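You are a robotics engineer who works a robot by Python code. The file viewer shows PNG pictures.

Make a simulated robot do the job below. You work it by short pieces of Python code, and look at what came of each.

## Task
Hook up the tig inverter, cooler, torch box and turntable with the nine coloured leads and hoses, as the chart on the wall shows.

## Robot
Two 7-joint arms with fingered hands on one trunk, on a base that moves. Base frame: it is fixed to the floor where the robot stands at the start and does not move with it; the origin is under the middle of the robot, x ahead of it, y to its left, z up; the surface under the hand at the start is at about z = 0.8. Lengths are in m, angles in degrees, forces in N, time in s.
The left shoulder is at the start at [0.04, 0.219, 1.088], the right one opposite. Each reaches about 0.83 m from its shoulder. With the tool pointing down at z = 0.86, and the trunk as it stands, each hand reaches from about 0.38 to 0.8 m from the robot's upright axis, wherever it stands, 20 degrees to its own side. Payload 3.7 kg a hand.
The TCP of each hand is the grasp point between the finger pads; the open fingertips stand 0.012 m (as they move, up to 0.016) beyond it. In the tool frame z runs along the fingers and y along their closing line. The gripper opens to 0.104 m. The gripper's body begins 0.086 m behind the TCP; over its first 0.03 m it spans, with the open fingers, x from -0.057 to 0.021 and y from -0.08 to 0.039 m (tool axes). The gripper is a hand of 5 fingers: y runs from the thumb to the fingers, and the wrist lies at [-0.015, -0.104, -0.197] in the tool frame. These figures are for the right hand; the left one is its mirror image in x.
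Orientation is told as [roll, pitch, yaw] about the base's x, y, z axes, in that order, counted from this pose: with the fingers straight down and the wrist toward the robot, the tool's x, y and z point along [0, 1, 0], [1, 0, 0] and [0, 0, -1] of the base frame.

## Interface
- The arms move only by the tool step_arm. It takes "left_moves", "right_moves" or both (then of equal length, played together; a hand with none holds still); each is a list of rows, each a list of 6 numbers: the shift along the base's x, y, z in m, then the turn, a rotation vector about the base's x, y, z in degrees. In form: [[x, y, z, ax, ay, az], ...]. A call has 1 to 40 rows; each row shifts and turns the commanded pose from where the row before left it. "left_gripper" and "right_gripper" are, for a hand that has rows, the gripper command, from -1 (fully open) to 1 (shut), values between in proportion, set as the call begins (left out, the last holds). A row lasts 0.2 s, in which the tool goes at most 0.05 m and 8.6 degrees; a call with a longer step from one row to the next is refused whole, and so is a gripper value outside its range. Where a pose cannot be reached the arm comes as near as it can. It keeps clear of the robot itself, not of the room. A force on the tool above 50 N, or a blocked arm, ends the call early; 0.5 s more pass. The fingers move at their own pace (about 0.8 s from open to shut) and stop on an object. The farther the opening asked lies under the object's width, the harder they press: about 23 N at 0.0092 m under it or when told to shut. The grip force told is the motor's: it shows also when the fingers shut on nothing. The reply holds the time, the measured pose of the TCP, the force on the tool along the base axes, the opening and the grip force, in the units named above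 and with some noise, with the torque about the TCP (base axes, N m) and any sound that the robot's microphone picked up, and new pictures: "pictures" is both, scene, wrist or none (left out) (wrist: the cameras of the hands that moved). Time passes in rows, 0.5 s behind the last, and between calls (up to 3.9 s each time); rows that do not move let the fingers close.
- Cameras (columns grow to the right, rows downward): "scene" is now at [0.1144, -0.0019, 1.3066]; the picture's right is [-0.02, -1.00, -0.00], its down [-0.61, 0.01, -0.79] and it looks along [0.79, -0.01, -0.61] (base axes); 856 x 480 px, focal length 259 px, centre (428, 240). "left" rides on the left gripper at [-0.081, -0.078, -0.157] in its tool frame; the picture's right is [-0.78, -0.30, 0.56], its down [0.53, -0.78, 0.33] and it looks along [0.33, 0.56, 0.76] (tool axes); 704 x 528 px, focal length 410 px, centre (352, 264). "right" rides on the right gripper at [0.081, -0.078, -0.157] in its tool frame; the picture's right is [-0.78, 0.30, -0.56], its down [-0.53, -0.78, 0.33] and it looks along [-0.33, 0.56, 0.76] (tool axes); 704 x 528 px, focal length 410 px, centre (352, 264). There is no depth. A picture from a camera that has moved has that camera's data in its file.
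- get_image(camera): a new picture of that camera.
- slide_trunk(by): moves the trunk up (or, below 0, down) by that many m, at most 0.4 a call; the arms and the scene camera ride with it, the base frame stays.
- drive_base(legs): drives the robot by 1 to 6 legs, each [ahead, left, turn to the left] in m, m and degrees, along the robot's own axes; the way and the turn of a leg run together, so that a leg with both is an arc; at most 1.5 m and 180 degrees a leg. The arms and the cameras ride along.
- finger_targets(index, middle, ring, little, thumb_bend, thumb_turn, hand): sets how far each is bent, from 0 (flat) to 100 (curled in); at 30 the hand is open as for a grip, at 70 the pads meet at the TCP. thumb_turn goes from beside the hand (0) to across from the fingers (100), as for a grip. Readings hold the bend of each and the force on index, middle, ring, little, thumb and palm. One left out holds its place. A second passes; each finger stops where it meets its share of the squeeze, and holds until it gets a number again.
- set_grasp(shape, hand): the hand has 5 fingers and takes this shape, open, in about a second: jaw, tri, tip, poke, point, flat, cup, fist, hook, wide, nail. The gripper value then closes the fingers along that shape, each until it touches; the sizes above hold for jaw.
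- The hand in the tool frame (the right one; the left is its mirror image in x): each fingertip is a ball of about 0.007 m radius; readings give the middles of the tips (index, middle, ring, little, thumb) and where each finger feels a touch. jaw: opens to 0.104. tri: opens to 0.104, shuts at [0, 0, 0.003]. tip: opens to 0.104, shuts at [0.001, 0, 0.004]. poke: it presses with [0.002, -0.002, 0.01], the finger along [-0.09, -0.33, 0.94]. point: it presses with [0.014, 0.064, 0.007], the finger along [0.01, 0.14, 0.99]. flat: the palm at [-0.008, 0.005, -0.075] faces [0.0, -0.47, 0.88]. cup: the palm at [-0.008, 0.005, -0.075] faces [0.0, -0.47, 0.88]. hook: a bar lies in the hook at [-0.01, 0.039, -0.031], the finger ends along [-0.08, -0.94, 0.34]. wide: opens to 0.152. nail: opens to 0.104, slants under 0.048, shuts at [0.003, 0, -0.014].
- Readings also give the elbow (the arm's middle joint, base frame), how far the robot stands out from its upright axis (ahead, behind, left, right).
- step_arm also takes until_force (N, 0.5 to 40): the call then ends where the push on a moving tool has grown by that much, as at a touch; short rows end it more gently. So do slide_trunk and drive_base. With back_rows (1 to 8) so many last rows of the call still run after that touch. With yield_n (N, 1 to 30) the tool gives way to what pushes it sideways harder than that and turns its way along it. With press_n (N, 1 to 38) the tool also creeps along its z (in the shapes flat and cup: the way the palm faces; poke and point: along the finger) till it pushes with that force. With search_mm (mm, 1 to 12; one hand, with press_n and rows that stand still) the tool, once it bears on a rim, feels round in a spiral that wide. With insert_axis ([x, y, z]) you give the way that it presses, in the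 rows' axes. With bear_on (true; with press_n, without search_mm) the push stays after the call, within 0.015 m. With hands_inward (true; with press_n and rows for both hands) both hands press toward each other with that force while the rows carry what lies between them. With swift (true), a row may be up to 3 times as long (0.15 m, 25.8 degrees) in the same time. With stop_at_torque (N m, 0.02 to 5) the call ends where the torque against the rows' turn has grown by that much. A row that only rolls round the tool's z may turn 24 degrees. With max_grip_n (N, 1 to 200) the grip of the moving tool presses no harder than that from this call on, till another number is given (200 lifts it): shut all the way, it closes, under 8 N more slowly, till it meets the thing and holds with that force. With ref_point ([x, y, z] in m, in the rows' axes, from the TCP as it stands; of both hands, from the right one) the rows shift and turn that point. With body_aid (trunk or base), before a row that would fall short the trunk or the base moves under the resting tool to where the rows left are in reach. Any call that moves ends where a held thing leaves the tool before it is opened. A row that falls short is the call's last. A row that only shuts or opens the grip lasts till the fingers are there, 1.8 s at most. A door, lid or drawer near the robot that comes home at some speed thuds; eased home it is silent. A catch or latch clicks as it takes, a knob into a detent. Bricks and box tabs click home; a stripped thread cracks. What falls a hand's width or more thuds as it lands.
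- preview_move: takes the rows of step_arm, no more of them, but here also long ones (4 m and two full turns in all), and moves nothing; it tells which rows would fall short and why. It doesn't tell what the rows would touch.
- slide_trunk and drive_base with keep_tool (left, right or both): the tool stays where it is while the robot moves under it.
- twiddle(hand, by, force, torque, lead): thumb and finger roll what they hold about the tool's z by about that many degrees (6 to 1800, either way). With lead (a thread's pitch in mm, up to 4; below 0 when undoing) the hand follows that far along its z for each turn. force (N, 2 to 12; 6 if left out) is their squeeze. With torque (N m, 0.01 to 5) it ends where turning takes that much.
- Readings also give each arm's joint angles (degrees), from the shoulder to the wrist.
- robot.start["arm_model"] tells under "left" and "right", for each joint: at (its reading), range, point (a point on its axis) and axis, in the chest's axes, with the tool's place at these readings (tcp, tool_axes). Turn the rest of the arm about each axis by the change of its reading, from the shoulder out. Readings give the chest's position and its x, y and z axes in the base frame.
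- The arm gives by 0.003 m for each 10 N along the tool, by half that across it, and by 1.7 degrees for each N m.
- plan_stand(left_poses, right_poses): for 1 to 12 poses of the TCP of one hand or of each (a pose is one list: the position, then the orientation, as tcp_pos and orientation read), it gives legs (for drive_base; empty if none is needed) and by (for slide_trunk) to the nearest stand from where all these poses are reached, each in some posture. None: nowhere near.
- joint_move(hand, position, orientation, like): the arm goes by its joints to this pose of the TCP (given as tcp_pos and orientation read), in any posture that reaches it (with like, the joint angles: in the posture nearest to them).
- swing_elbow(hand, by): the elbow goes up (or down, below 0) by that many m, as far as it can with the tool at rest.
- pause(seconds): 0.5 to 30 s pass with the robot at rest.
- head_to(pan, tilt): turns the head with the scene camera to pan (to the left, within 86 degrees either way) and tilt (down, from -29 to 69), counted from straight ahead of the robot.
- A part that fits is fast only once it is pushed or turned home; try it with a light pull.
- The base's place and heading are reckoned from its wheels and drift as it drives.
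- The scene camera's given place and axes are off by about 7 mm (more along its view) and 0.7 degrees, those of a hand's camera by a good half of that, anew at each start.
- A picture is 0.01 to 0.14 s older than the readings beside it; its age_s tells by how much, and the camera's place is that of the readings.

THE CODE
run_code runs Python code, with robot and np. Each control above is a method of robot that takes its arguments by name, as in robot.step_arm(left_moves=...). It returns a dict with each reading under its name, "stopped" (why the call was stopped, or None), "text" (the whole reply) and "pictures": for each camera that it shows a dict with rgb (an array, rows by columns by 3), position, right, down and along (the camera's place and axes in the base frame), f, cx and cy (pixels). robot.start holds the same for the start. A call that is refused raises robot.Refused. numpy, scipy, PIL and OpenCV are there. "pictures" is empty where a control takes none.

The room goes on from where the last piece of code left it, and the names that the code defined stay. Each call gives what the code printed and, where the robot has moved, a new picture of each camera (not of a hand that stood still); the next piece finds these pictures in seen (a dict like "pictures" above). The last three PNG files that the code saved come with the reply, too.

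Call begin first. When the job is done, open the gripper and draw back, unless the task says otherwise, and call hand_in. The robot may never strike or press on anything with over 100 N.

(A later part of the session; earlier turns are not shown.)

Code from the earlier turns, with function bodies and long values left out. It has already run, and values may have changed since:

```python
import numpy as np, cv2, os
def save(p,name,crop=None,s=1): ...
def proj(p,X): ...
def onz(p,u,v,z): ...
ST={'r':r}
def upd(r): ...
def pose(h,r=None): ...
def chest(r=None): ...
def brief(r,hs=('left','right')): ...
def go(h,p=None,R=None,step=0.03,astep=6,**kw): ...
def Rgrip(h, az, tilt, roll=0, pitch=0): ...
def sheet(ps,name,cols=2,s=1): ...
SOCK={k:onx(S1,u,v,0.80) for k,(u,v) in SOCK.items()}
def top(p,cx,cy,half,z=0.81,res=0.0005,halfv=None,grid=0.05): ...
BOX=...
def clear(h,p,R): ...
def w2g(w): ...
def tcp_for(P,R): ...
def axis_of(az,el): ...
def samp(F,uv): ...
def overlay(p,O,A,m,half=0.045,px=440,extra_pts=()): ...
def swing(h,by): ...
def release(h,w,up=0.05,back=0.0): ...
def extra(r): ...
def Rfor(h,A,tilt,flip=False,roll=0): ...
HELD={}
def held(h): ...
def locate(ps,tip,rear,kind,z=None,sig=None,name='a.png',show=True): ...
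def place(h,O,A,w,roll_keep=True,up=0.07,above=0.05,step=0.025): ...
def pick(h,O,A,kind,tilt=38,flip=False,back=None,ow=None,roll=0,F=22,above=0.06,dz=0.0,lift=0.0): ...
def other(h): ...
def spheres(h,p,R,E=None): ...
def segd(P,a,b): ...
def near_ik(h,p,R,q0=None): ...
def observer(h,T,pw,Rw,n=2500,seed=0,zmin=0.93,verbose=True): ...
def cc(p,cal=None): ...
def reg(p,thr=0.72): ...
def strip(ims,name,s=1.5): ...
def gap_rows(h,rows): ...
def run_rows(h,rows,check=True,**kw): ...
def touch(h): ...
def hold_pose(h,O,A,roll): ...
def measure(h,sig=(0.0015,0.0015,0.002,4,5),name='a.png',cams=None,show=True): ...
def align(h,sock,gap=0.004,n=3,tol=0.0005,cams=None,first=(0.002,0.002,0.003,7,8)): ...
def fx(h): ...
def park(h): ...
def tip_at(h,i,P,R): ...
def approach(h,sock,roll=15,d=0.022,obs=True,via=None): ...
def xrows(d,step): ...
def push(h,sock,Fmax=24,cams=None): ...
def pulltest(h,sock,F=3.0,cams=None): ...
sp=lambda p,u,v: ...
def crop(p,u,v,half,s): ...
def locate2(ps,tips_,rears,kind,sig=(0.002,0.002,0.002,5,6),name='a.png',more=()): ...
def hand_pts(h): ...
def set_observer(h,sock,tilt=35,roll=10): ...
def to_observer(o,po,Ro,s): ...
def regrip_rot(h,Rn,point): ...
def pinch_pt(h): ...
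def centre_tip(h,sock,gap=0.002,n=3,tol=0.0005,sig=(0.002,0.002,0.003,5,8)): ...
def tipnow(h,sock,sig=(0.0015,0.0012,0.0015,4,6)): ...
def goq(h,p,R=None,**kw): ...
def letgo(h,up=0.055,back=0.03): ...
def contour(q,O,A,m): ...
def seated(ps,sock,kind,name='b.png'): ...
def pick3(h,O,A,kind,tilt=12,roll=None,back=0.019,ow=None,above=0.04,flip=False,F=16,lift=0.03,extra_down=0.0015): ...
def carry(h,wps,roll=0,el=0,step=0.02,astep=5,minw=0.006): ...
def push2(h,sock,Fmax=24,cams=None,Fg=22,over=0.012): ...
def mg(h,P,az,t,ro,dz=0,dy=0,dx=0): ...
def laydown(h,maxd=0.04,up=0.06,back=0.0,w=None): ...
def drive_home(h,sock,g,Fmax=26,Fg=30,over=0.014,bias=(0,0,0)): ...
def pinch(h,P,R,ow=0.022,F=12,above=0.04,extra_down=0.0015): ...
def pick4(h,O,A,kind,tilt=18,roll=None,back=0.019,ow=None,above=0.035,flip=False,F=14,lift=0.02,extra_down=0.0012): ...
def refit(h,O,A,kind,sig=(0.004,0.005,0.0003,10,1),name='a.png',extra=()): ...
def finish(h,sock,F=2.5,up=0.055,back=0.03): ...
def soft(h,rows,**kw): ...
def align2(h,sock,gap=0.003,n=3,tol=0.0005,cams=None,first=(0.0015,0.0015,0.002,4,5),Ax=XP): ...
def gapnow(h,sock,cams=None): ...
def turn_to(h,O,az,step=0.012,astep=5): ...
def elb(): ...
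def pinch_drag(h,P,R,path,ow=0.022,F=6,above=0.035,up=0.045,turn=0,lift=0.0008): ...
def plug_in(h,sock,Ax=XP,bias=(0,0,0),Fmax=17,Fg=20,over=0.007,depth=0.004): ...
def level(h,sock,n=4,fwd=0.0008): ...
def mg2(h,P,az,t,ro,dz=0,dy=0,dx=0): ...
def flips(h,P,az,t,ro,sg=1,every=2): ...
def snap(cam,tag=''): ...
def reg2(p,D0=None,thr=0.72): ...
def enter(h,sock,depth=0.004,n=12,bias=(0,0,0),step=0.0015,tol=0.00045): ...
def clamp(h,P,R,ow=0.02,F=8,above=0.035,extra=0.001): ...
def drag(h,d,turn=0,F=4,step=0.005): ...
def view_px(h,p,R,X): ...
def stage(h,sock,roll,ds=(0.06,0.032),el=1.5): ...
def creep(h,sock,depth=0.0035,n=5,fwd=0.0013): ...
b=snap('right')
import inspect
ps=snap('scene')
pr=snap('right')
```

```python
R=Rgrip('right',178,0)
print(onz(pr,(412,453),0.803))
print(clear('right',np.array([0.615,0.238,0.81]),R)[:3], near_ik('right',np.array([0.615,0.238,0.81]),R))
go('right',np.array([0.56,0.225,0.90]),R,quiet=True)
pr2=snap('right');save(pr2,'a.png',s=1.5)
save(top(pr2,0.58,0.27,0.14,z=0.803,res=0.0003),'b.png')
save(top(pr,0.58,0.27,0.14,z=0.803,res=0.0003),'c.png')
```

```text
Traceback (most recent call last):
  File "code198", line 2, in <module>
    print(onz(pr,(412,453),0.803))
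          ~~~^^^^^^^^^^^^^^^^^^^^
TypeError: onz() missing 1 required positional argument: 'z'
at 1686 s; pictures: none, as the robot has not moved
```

```python
R=Rgrip('right',178,0)
print(onz(pr,412,453,0.803))
print(clear('right',np.array([0.615,0.238,0.81]),R)[:3], near_ik('right',np.array([0.615,0.238,0.81]),R))
go('right',np.array([0.56,0.225,0.90]),R,quiet=True)
pr2=snap('right');save(pr2,'a.png',s=1.5)
save(top(pr2,0.58,0.27,0.14,z=0.803,res=0.0003),'b.png')
save(top(pr,0.58,0.27,0.14,z=0.803,res=0.0003),'c.png')
```

```text
[0.6218 0.2404 0.803 ]
[(np.float64(0.031), 'index', 'table'), (np.float64(0.033), 'curl', 'table'), (np.float64(0.034), 'curl', 'table')] (np.float64(7.710391818089306), array([ 66.3979, -15.2896, -86.3786,  20.386 , 108.1659, -52.2171, -67.5456]), array([ 0.3964, -0.0219,  1.1031]))
at 1687 s; pictures: scene, right, a.png, b.png, c.png
```

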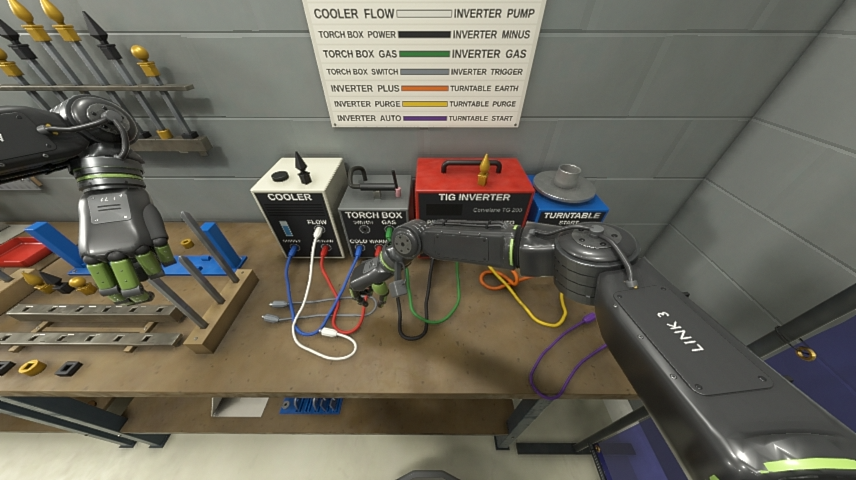

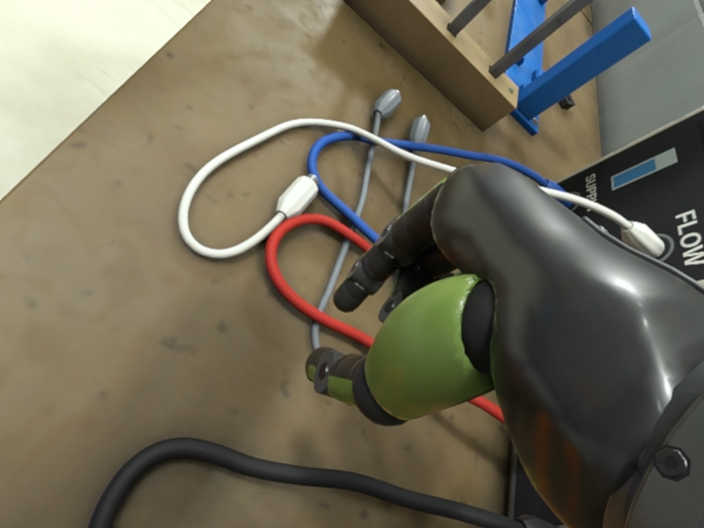

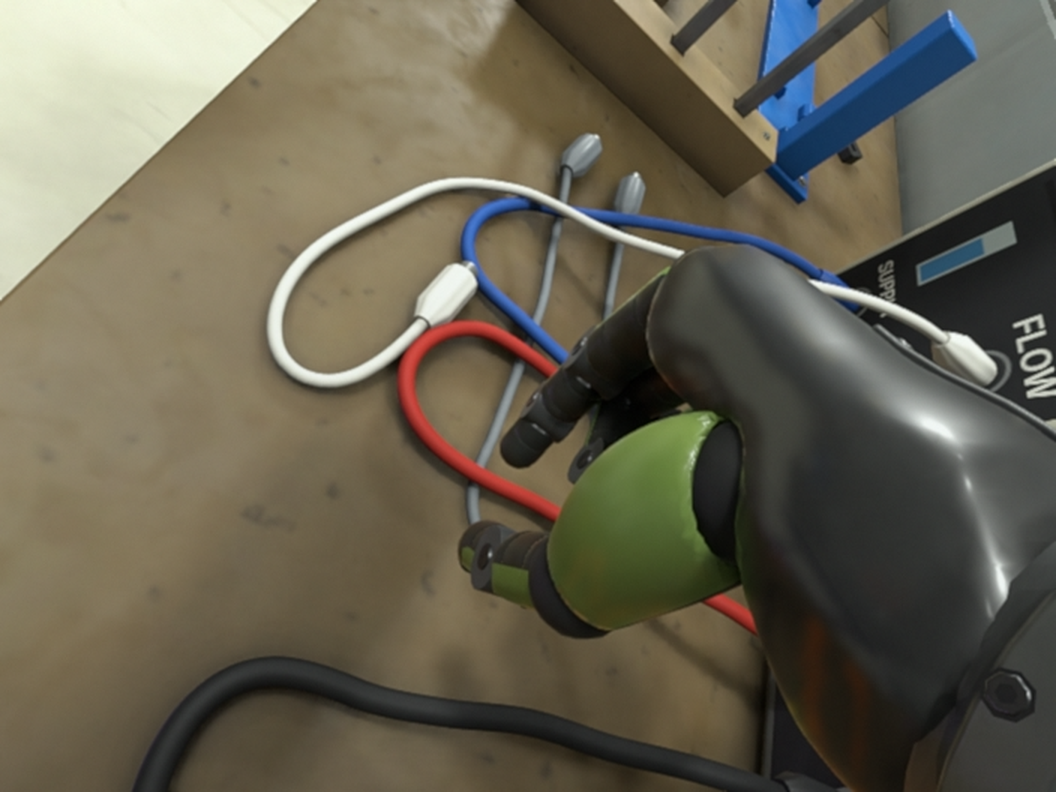

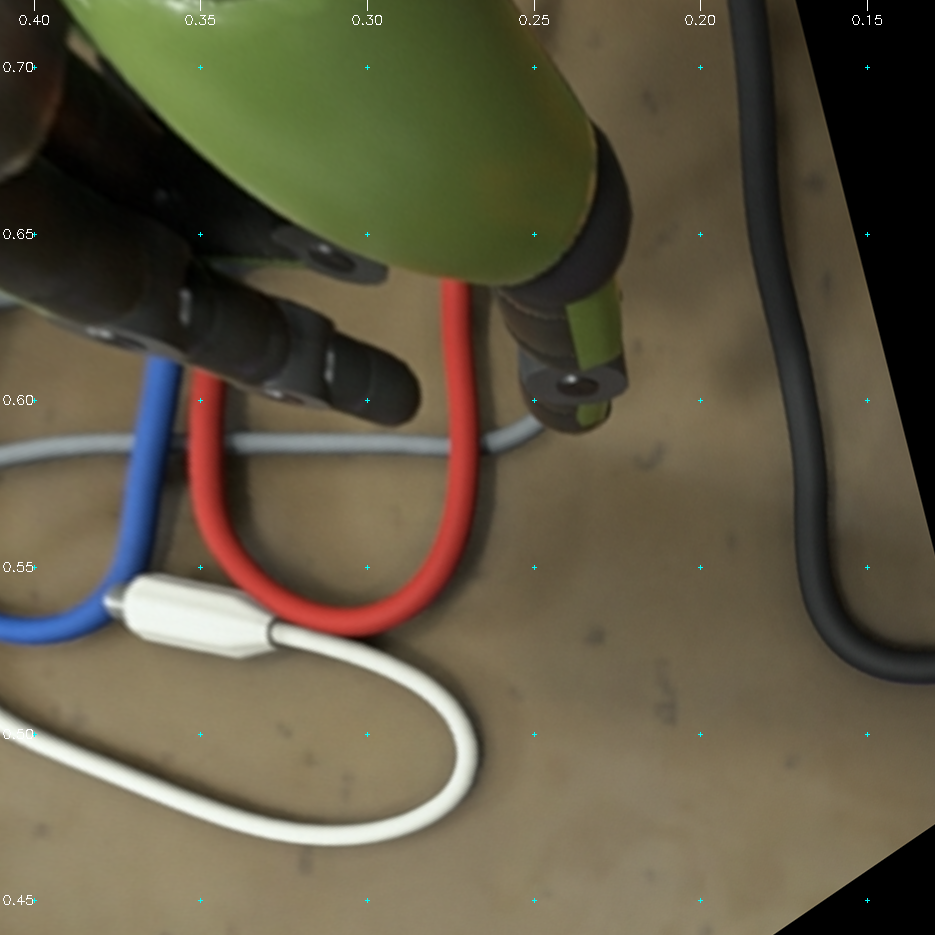

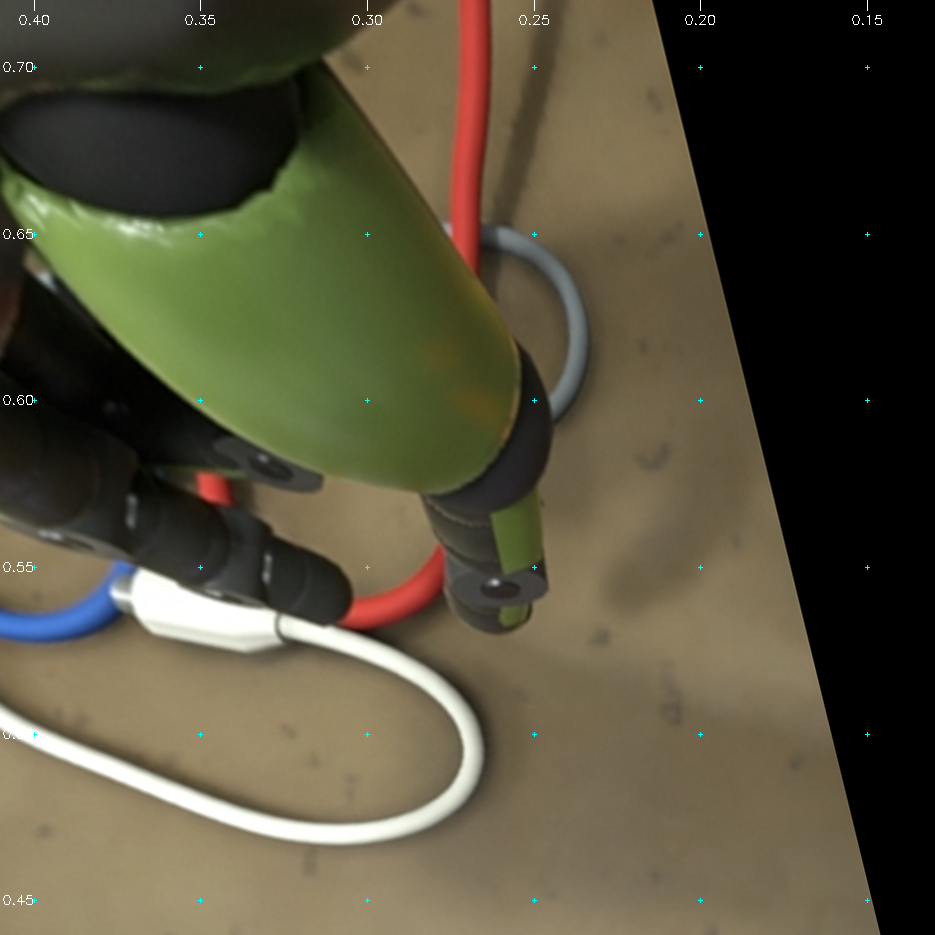

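```python
print(chest())
for dz in (0,-0.04,-0.08):
    for az,t in ((178,0),(165,0),(150,0),(178,10),(165,10)):
        print(dz,az,t,[round(float(mg('right',np.array(P),az,t,0,dz=dz)[0] if isinstance(mg('right',np.array(P),az,t,0,dz=dz),tuple) else mg('right',np.array(P),az,t,0,dz=dz))) for P in ((0.619,0.237,0.8075),(0.5,0.2,0.8075),(0.45,0.1,0.8075),(0.45,-0.08,0.8075))])
```

```text
(array([0.0812, 0.0921, 1.22  ]), array([[ 1.    , -0.0025,  0.0029],
       [ 0.0025,  1.    ,  0.0021],
       [-0.0029, -0.0021,  1.    ]]))
0 178 0 [5, 34, 43, 39]
0 165 0 [15, 35, 38, 34]
0 150 0 [18, 35, 33, 29]
0 178 10 [-99, 31, 51, 48]
0 165 10 [-99, 34, 45, 42]
-0.04 178 0 [12, 35, 38, 34]
-0.04 165 0 [18, 36, 33, 29]
-0.04 150 0 [21, 36, 28, 24]
-0.04 178 10 [-99, 32, 46, 43]
-0.04 165 10 [11, 36, 40, 37]
-0.08 178 0 [16, 36, 34, 30]
-0.08 165 0 [20, 37, 29, 25]
-0.08 150 0 [23, 37, 24, 20]
-0.08 178 10 [-99, 34, 42, 39]
-0.08 165 10 [15, 37, 36, 33]
at 1687 s; pictures: none, as the robot has not moved
```

```python
R=Rgrip('right',162,0)
clamp('right',(0.6095,0.239),R,ow=0.017,F=8)
save(snap('right'),'a.png')
r=drag('right',(-0.03,-0.018),F=4)
save(snap('right'),'b.png')
```

```text
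down [1.3 1.2 2.4] [-0.1  0.6  2.1][1.  0.6 5.2]   t=1694 open 0.2 
   at [0.582 0.223 0.813] F [2.5 1.8 4.1] None   t=1695 open 0.2
at 1695 s; pictures: scene, right, a.png, b.png
```

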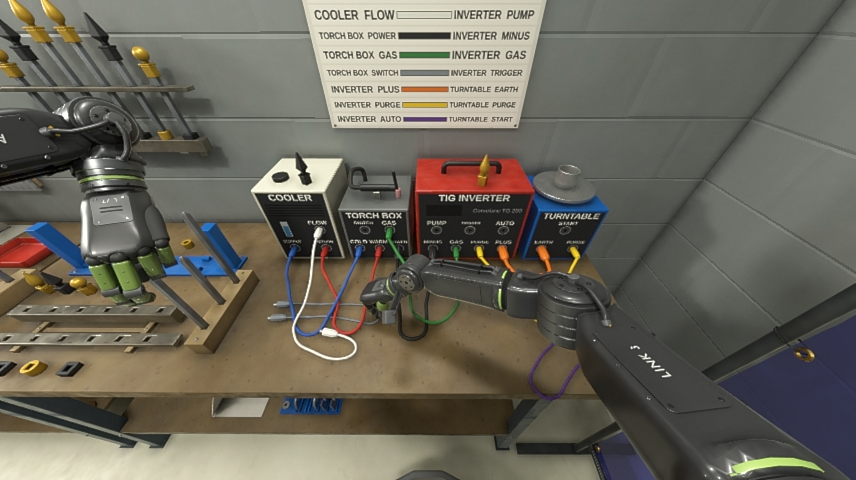

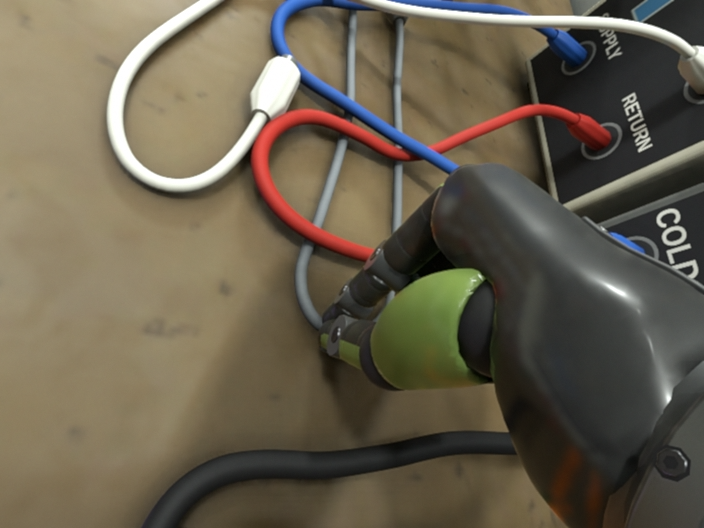

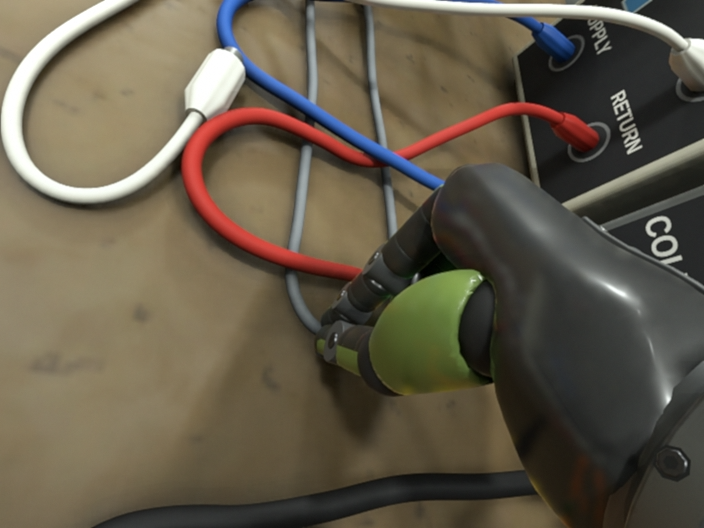

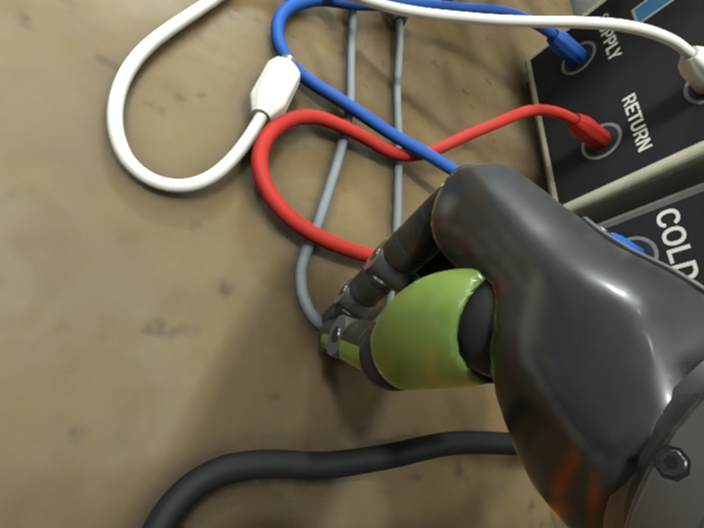

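```python
r=drag('right',(-0.005,-0.002,0.002),F=4)
r=drag('right',(-0.05,-0.008),F=4)
if not r['stopped']: r=drag('right',(-0.045,-0.03),turn=-5,F=4)
save(snap('right'),'a.png');save(top(snap('scene'),0.56,0.25,0.35,res=0.0007,halfv=0.2),'b.png')
```

```text
at [0.576 0.219 0.814] F [2.  1.1 2.8] None   t=1696 open 0.2 
   at [0.525 0.211 0.814] F [2.8 0.8 2.8] None   t=1699 open 0.2 
   at [0.48  0.18  0.814] F [0.4 1.4 2.6] None   t=1702 open 0.2
at 1702 s; pictures: scene, right, a.png, b.png
```

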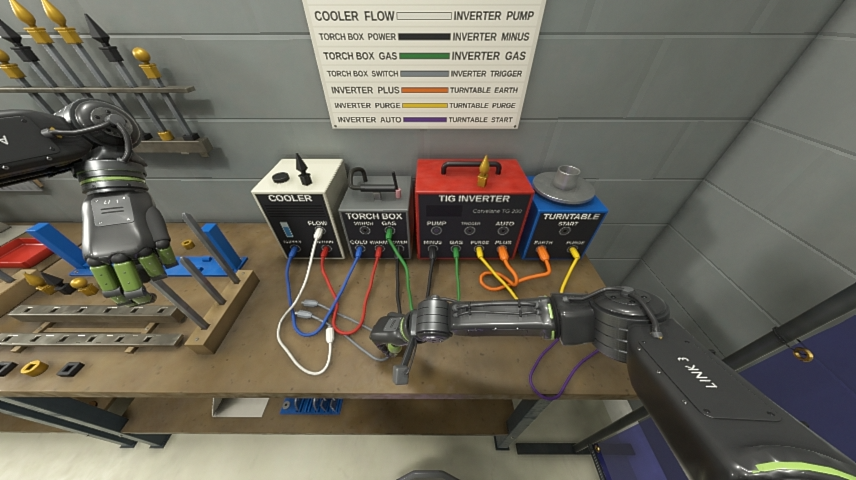

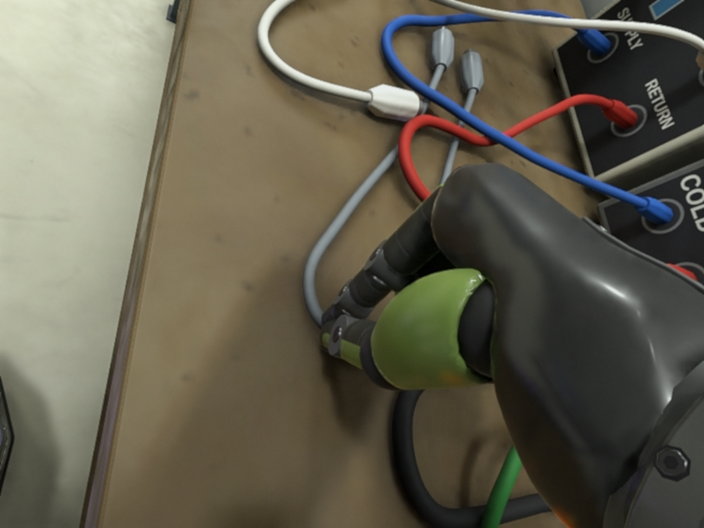

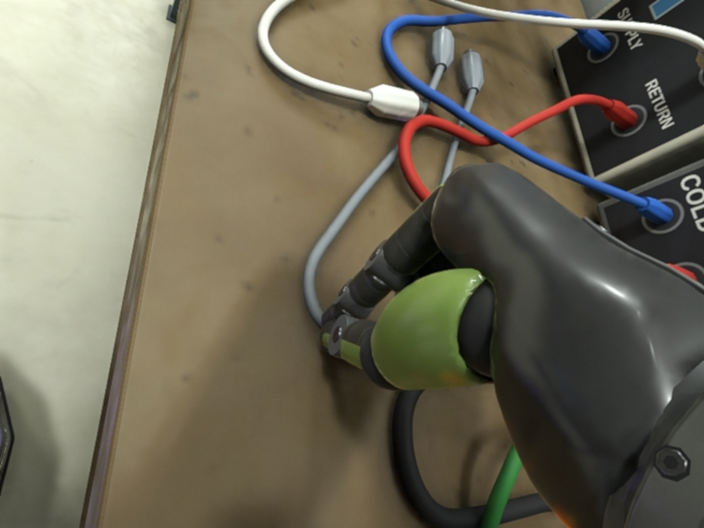

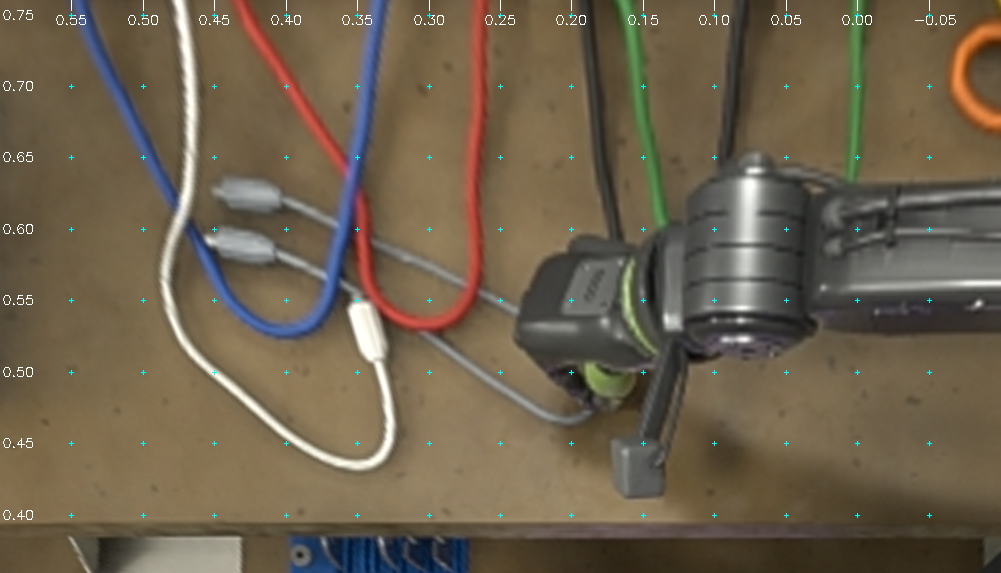

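```python
r=drag('right',(-0.02,-0.045,0.001),turn=0,F=4)
save(snap('right'),'a.png')
if not r['stopped']: r=drag('right',(-0.005,-0.05),turn=5,F=4)
save(snap('right'),'c.png');save(top(snap('scene'),0.56,0.25,0.35,res=0.0007,halfv=0.2),'b.png')
```

```text
at [0.459 0.136 0.817] F [1.  2.5 1.4] None   t=1704 open 0.2 
   at [0.453 0.085 0.816] F [-0.1  1.8  1.4] None   t=1707 open 0.2
at 1707 s; pictures: scene, right, a.png, c.png, b.png
```

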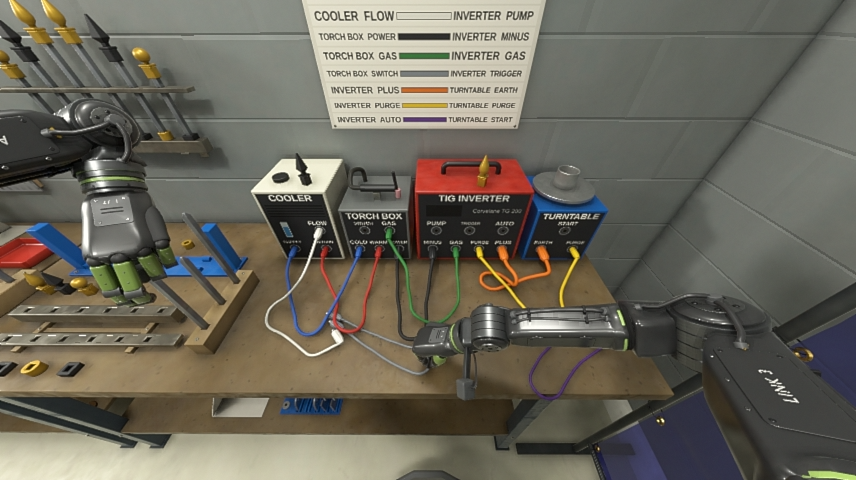

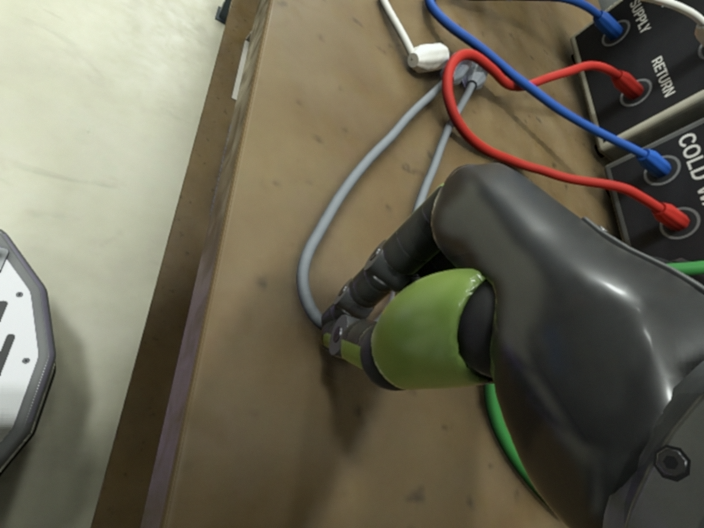

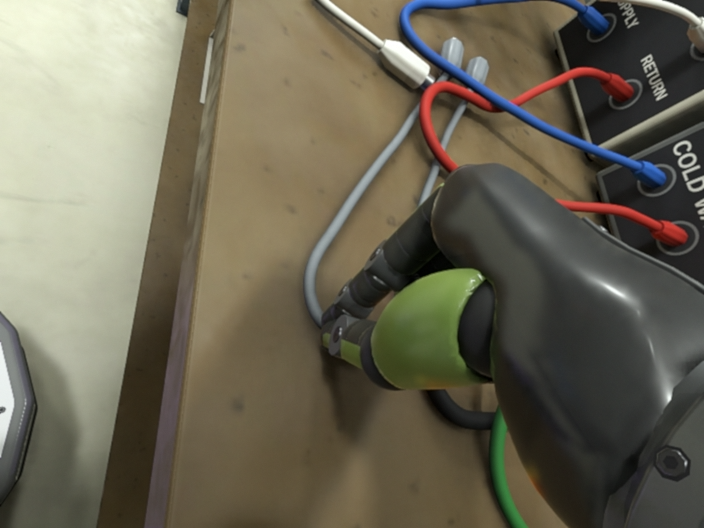

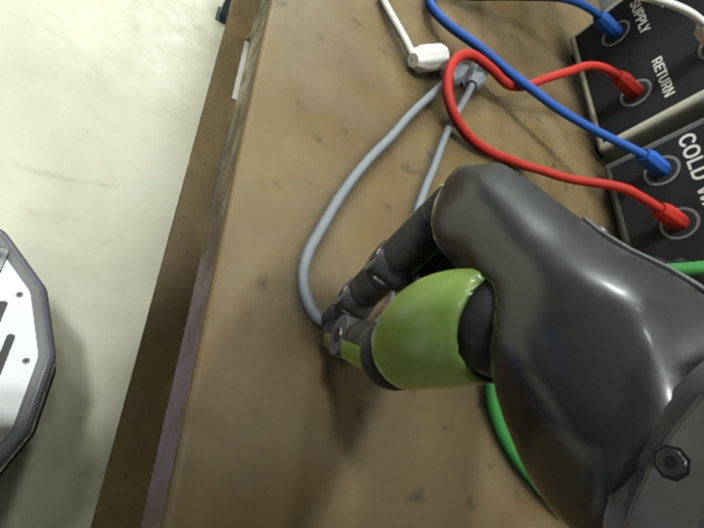

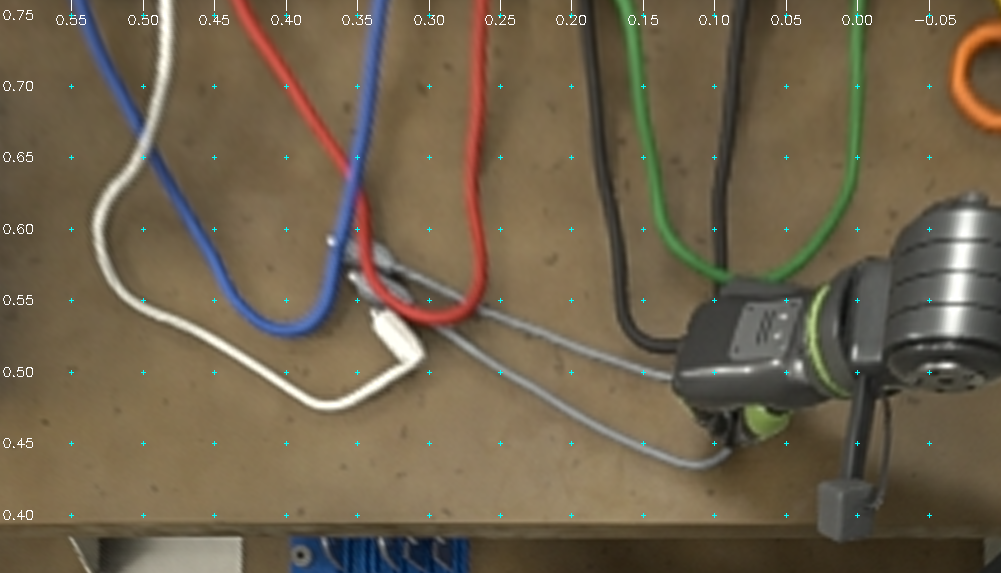

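```python
ims=[]
for i in range(3):
    r=drag('right',(-0.001,-0.03),F=4)
    ims.append(top(snap('scene'),0.56,0.33,0.25,res=0.0007,halfv=0.15))
    if r['stopped']:break
upd(robot.pause(seconds=2));ims.append(top(snap('scene'),0.56,0.33,0.25,res=0.0007,halfv=0.15))
sheet(ims,'a.png',cols=2)
```

```text
at [0.452 0.056 0.816] F [-0.4  0.4  1. ] None   t=1709 open 0.2 
   at [0.451 0.026 0.815] F [-0.3  1.2  2.5] None   t=1712 open 0.2 
   at [ 0.451 -0.006  0.815] F [0.5 1.9 2.4] None   t=1713 open 0.2
at 1715 s; pictures: scene, right, a.png
```

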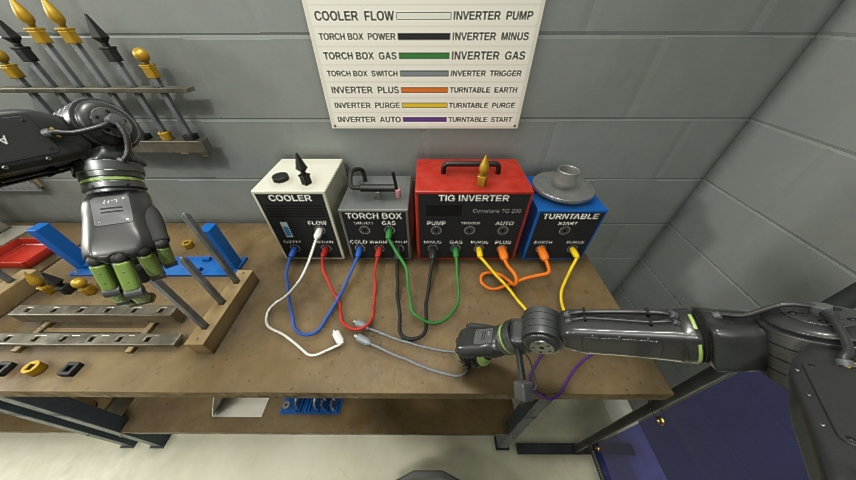

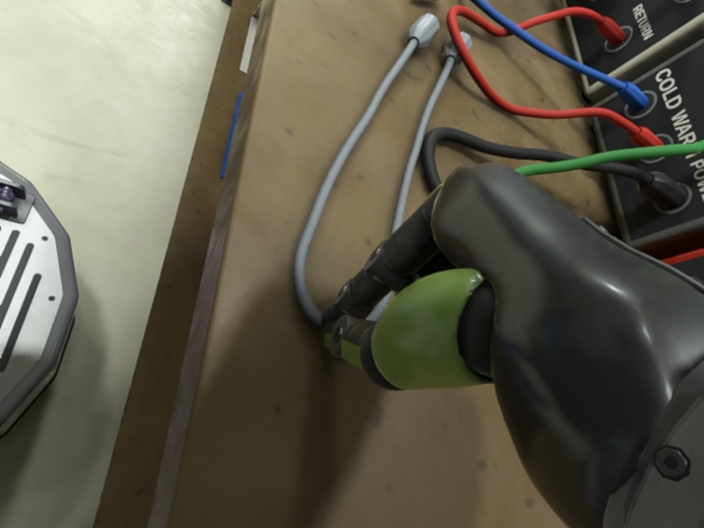

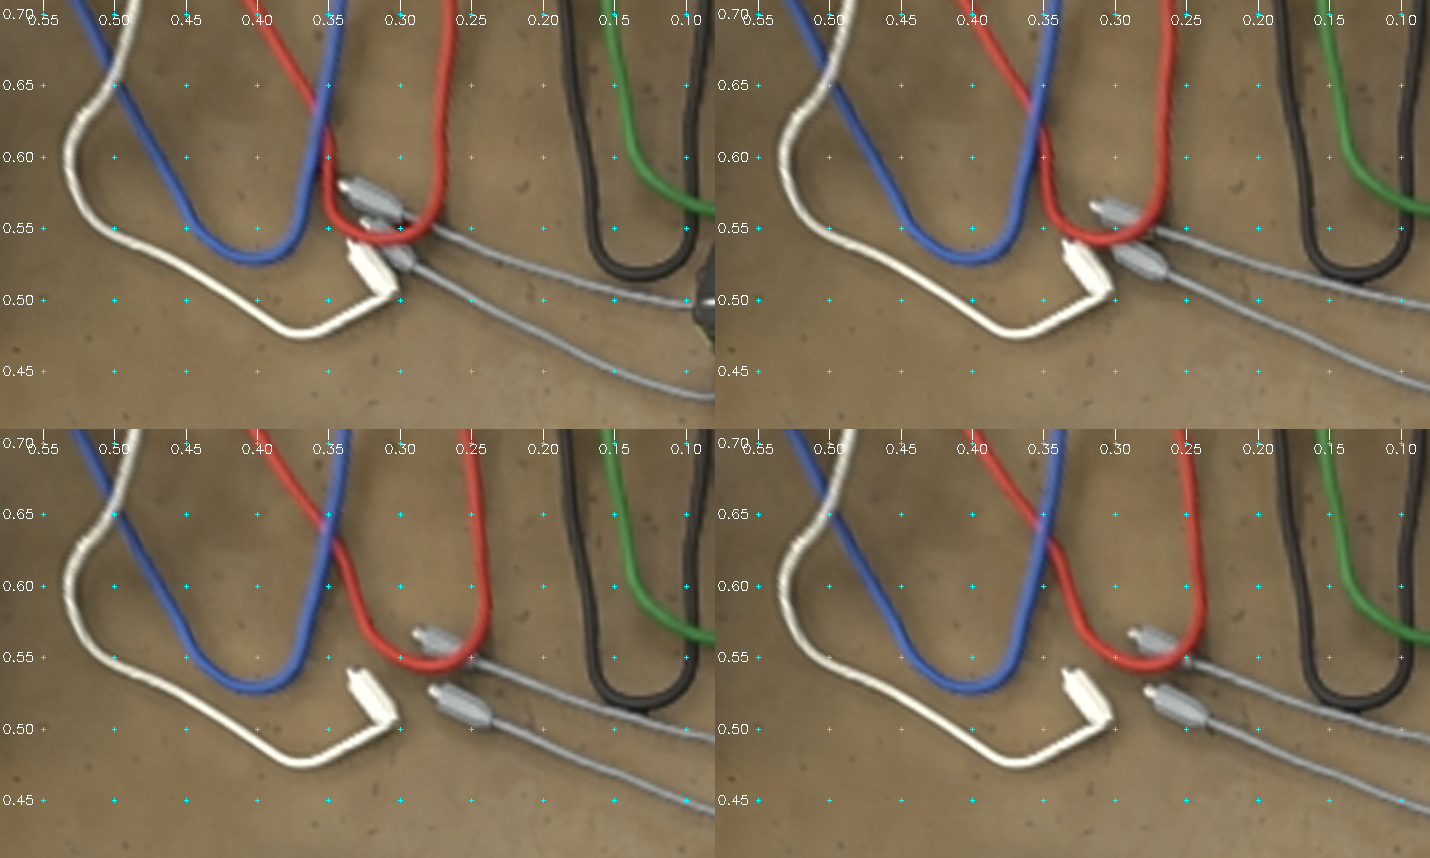

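```python
elb()
ims=[]
for i in range(2):
    r=drag('right',(-0.003,-0.03),F=4)
    ims.append(top(snap('scene'),0.54,0.2,0.25,res=0.0007,halfv=0.15))
    if r['stopped']:break
sheet(ims,'a.png',cols=2);elb()
```

```text
at [ 0.448 -0.036  0.814] F [1.7 2.1 2.8] None   t=1717 open 0.2 
   at [ 0.444 -0.066  0.815] F [-0.2  1.8  3.3] None   t=1719 open 0.2
at 1719 s; pictures: scene, right, a.png
```

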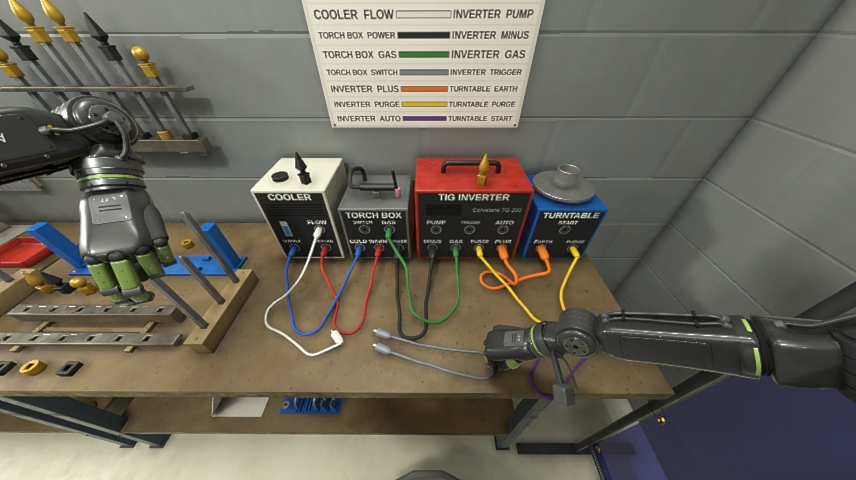

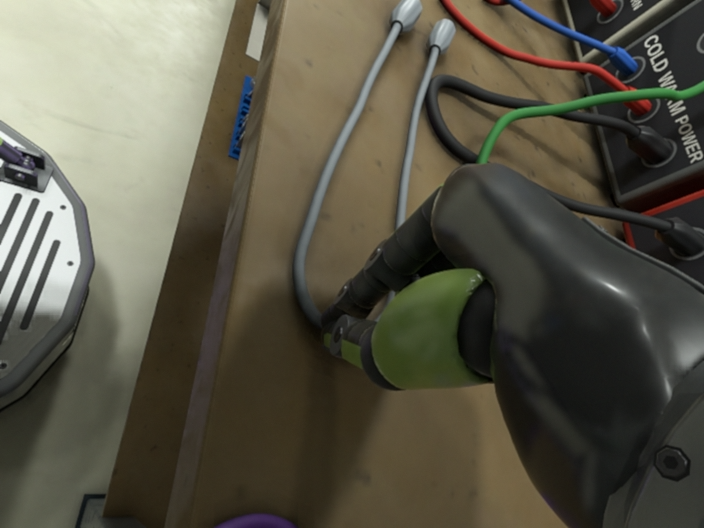

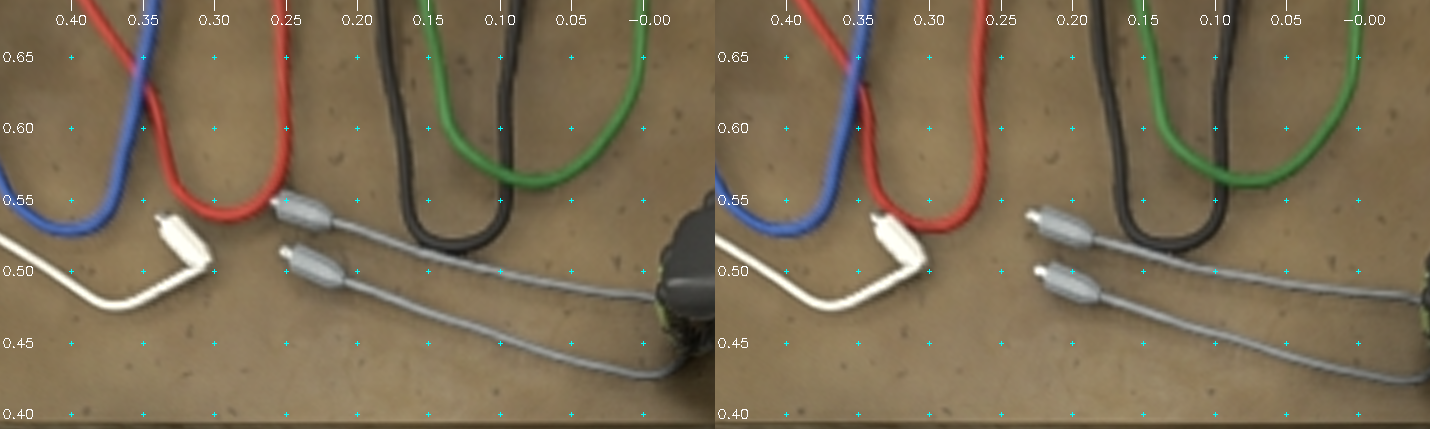

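```python
soft('right',[[0,0,0.001,0,0,0],[0]*6,[0]*6,[0]*6],g=w2g(0.022))
p,R=pose('right');go('right',p+[0,0.0,0.06],R,quiet=True)
R=Rgrip('right',100,10);go('right',np.array([0.48,0.08,0.91]),R,quiet=True)
upd(robot.set_grasp(shape='tri',hand='right'))
for az in (72,):
    print([mg('right',np.array([0.531,0.205,0.81]),az,t,0) for t in (18,23,28)])
print([ (ro,mg('right',SOCK['TRIG']-[0.018,0,0],0,27,ro),mg('right',SOCK['TRIG']-[0.018,0,0],0,27,ro,dz=-0.05)) for ro in (0,10,15,20,25)])
R=Rgrip('right',72,23);go('right',tcp_for(np.array([0.531,0.205,0.875]),R),R,g=w2g(0.026),quiet=True)
pr=snap('right');ps=snap('scene');save(pr,'a.png',s=1.5);save(top(pr,0.52,0.22,0.12,z=0.81,res=0.0003),'b.png')
```

```text
[26, 28, 31]
[(0, 17, 20), (10, 25, 27), (15, 28, 27), (20, 30, 29), (25, 31, 29)]
at 1727 s; pictures: scene, right, a.png, b.png
```

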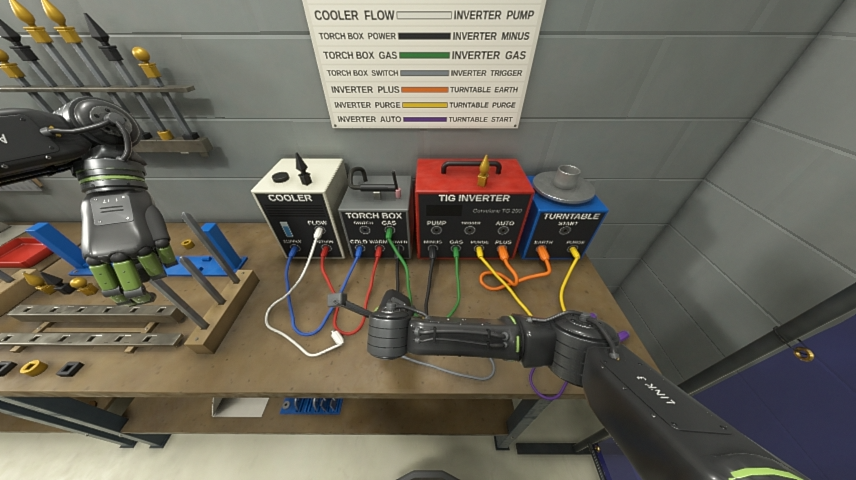

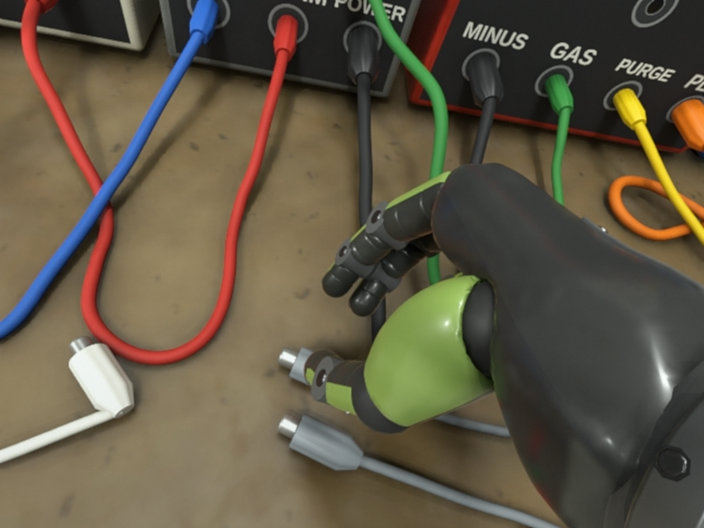

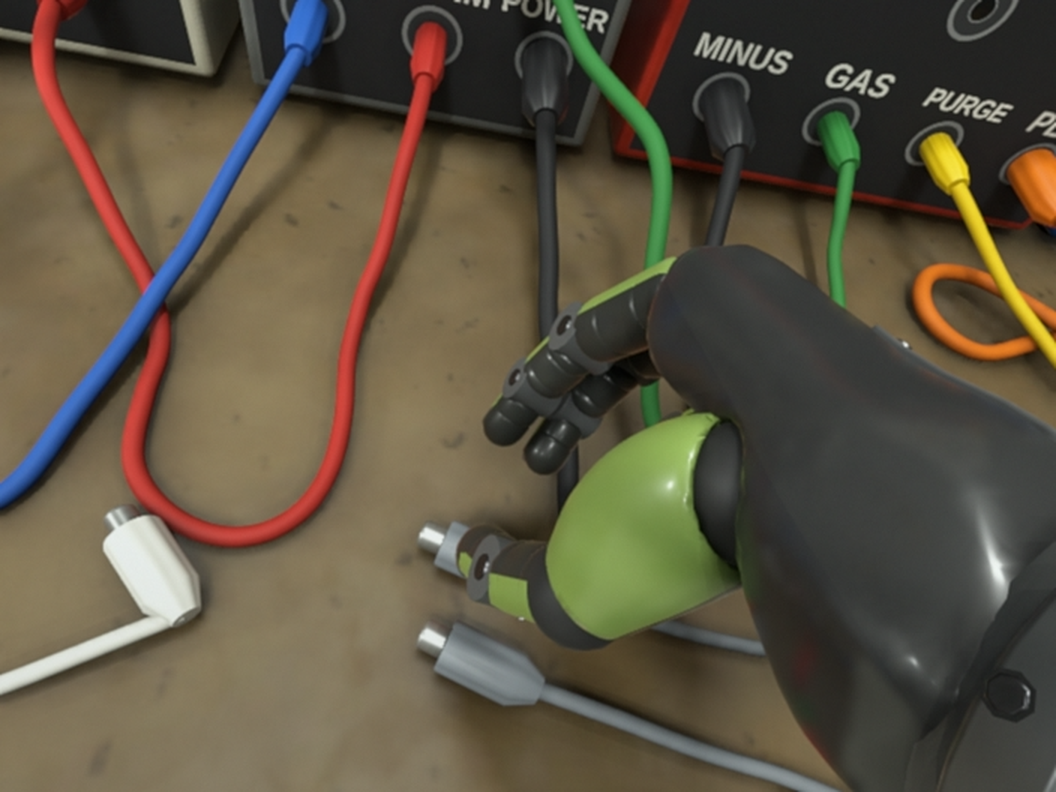

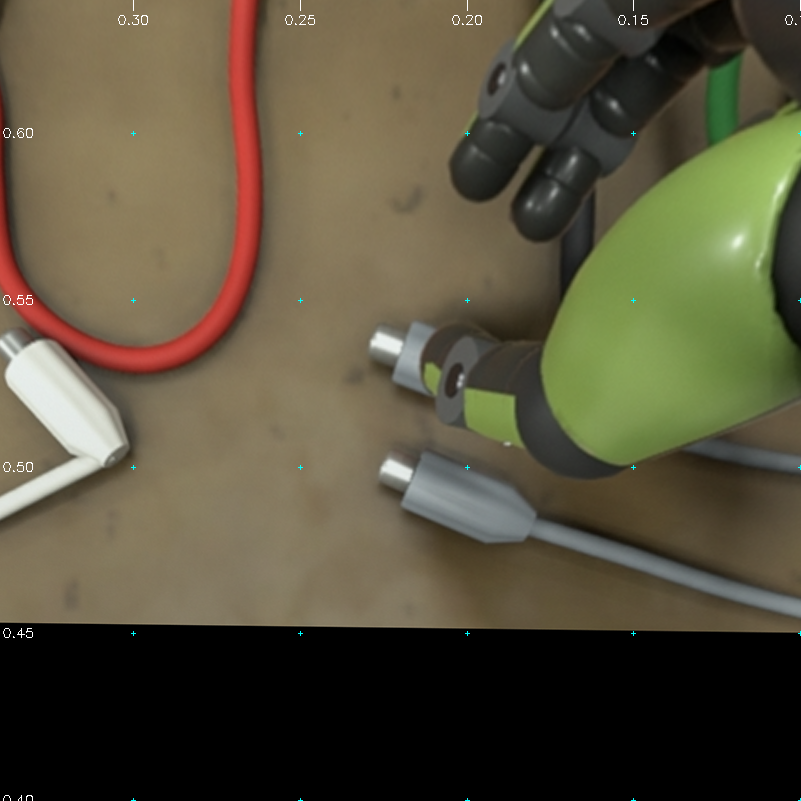

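```python
go('right',tcp_for(np.array([0.53,0.155,0.865]),R),R,quiet=True)
pr=snap('right')
O0=np.array([0.5345,0.2195,0.8097]);A0=axis_of(73,0)
tip=proj(pr,O0+0.009*A0);rear=proj(pr,O0-0.038*A0);print(tip,rear)
res=locate([pr],np.ravel(tip)[:2],np.ravel(rear)[:2],'sig');print(res)
```

```text
[197.3021 353.246 ] [276.1264 382.3428]
plug [0.5352 0.2188 0.8097] [68.9  0. ] score 0.467
(array([0.5352, 0.2188, 0.8097]), array([0.3599, 0.933 , 0.0001]))
at 1728 s; pictures: scene, right, a.png
```

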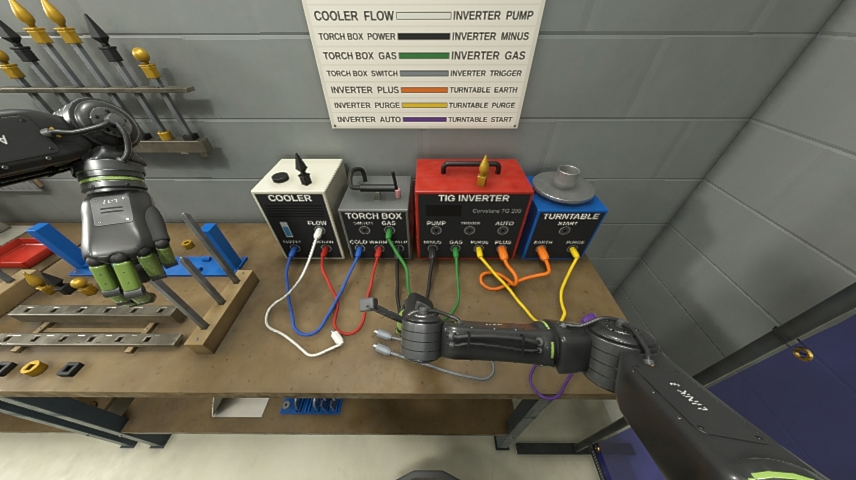

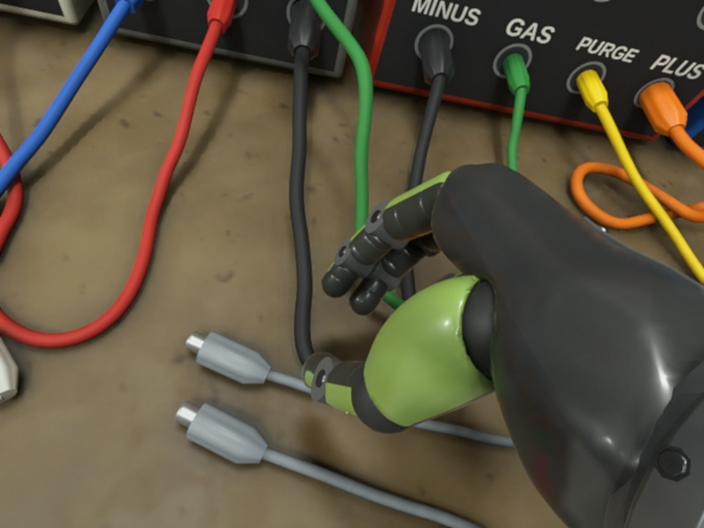

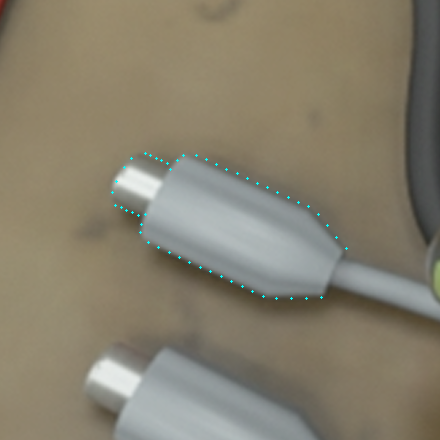

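```python
O,A=res
out=pick4('right',O,A,'sig',tilt=23,back=0.0175,ow=0.026,F=14,lift=0.02);print(out)
print(HELD['right']['O'],HELD['right']['A'],held('right'))
```

```text
roll -7 down [-1.1 -0.2  2.3] touched True  half [-1.2 -0.5  2.5] Fz 4.4 open 0.0214
   shut [-1.4 -0.3  2. ] F [-0.1  0.4  2.3]   t=1739 open 11.8 I(7N)[8, 10, 6] M(6N)[-8, 9, 4] T(14N)[1, -8, 4]
   t=1740 open 11.9 I(4N)[6, 10, 6] M(5N)[-9, 10, 3] T(9N)[0, -8, 4]
   t=1741 open 11.9 I(4N)[8, 9, 6] M(5N)[-9, 9, 2] T(9N)[0, -7, 3]
None
[0.016  0.0011 0.0124] [0.9217 0.0051 0.3879] (array([0.535 , 0.22  , 0.8371]), array([ 0.3586,  0.9335, -0.0034]))
at 1741 s; pictures: scene, right
```

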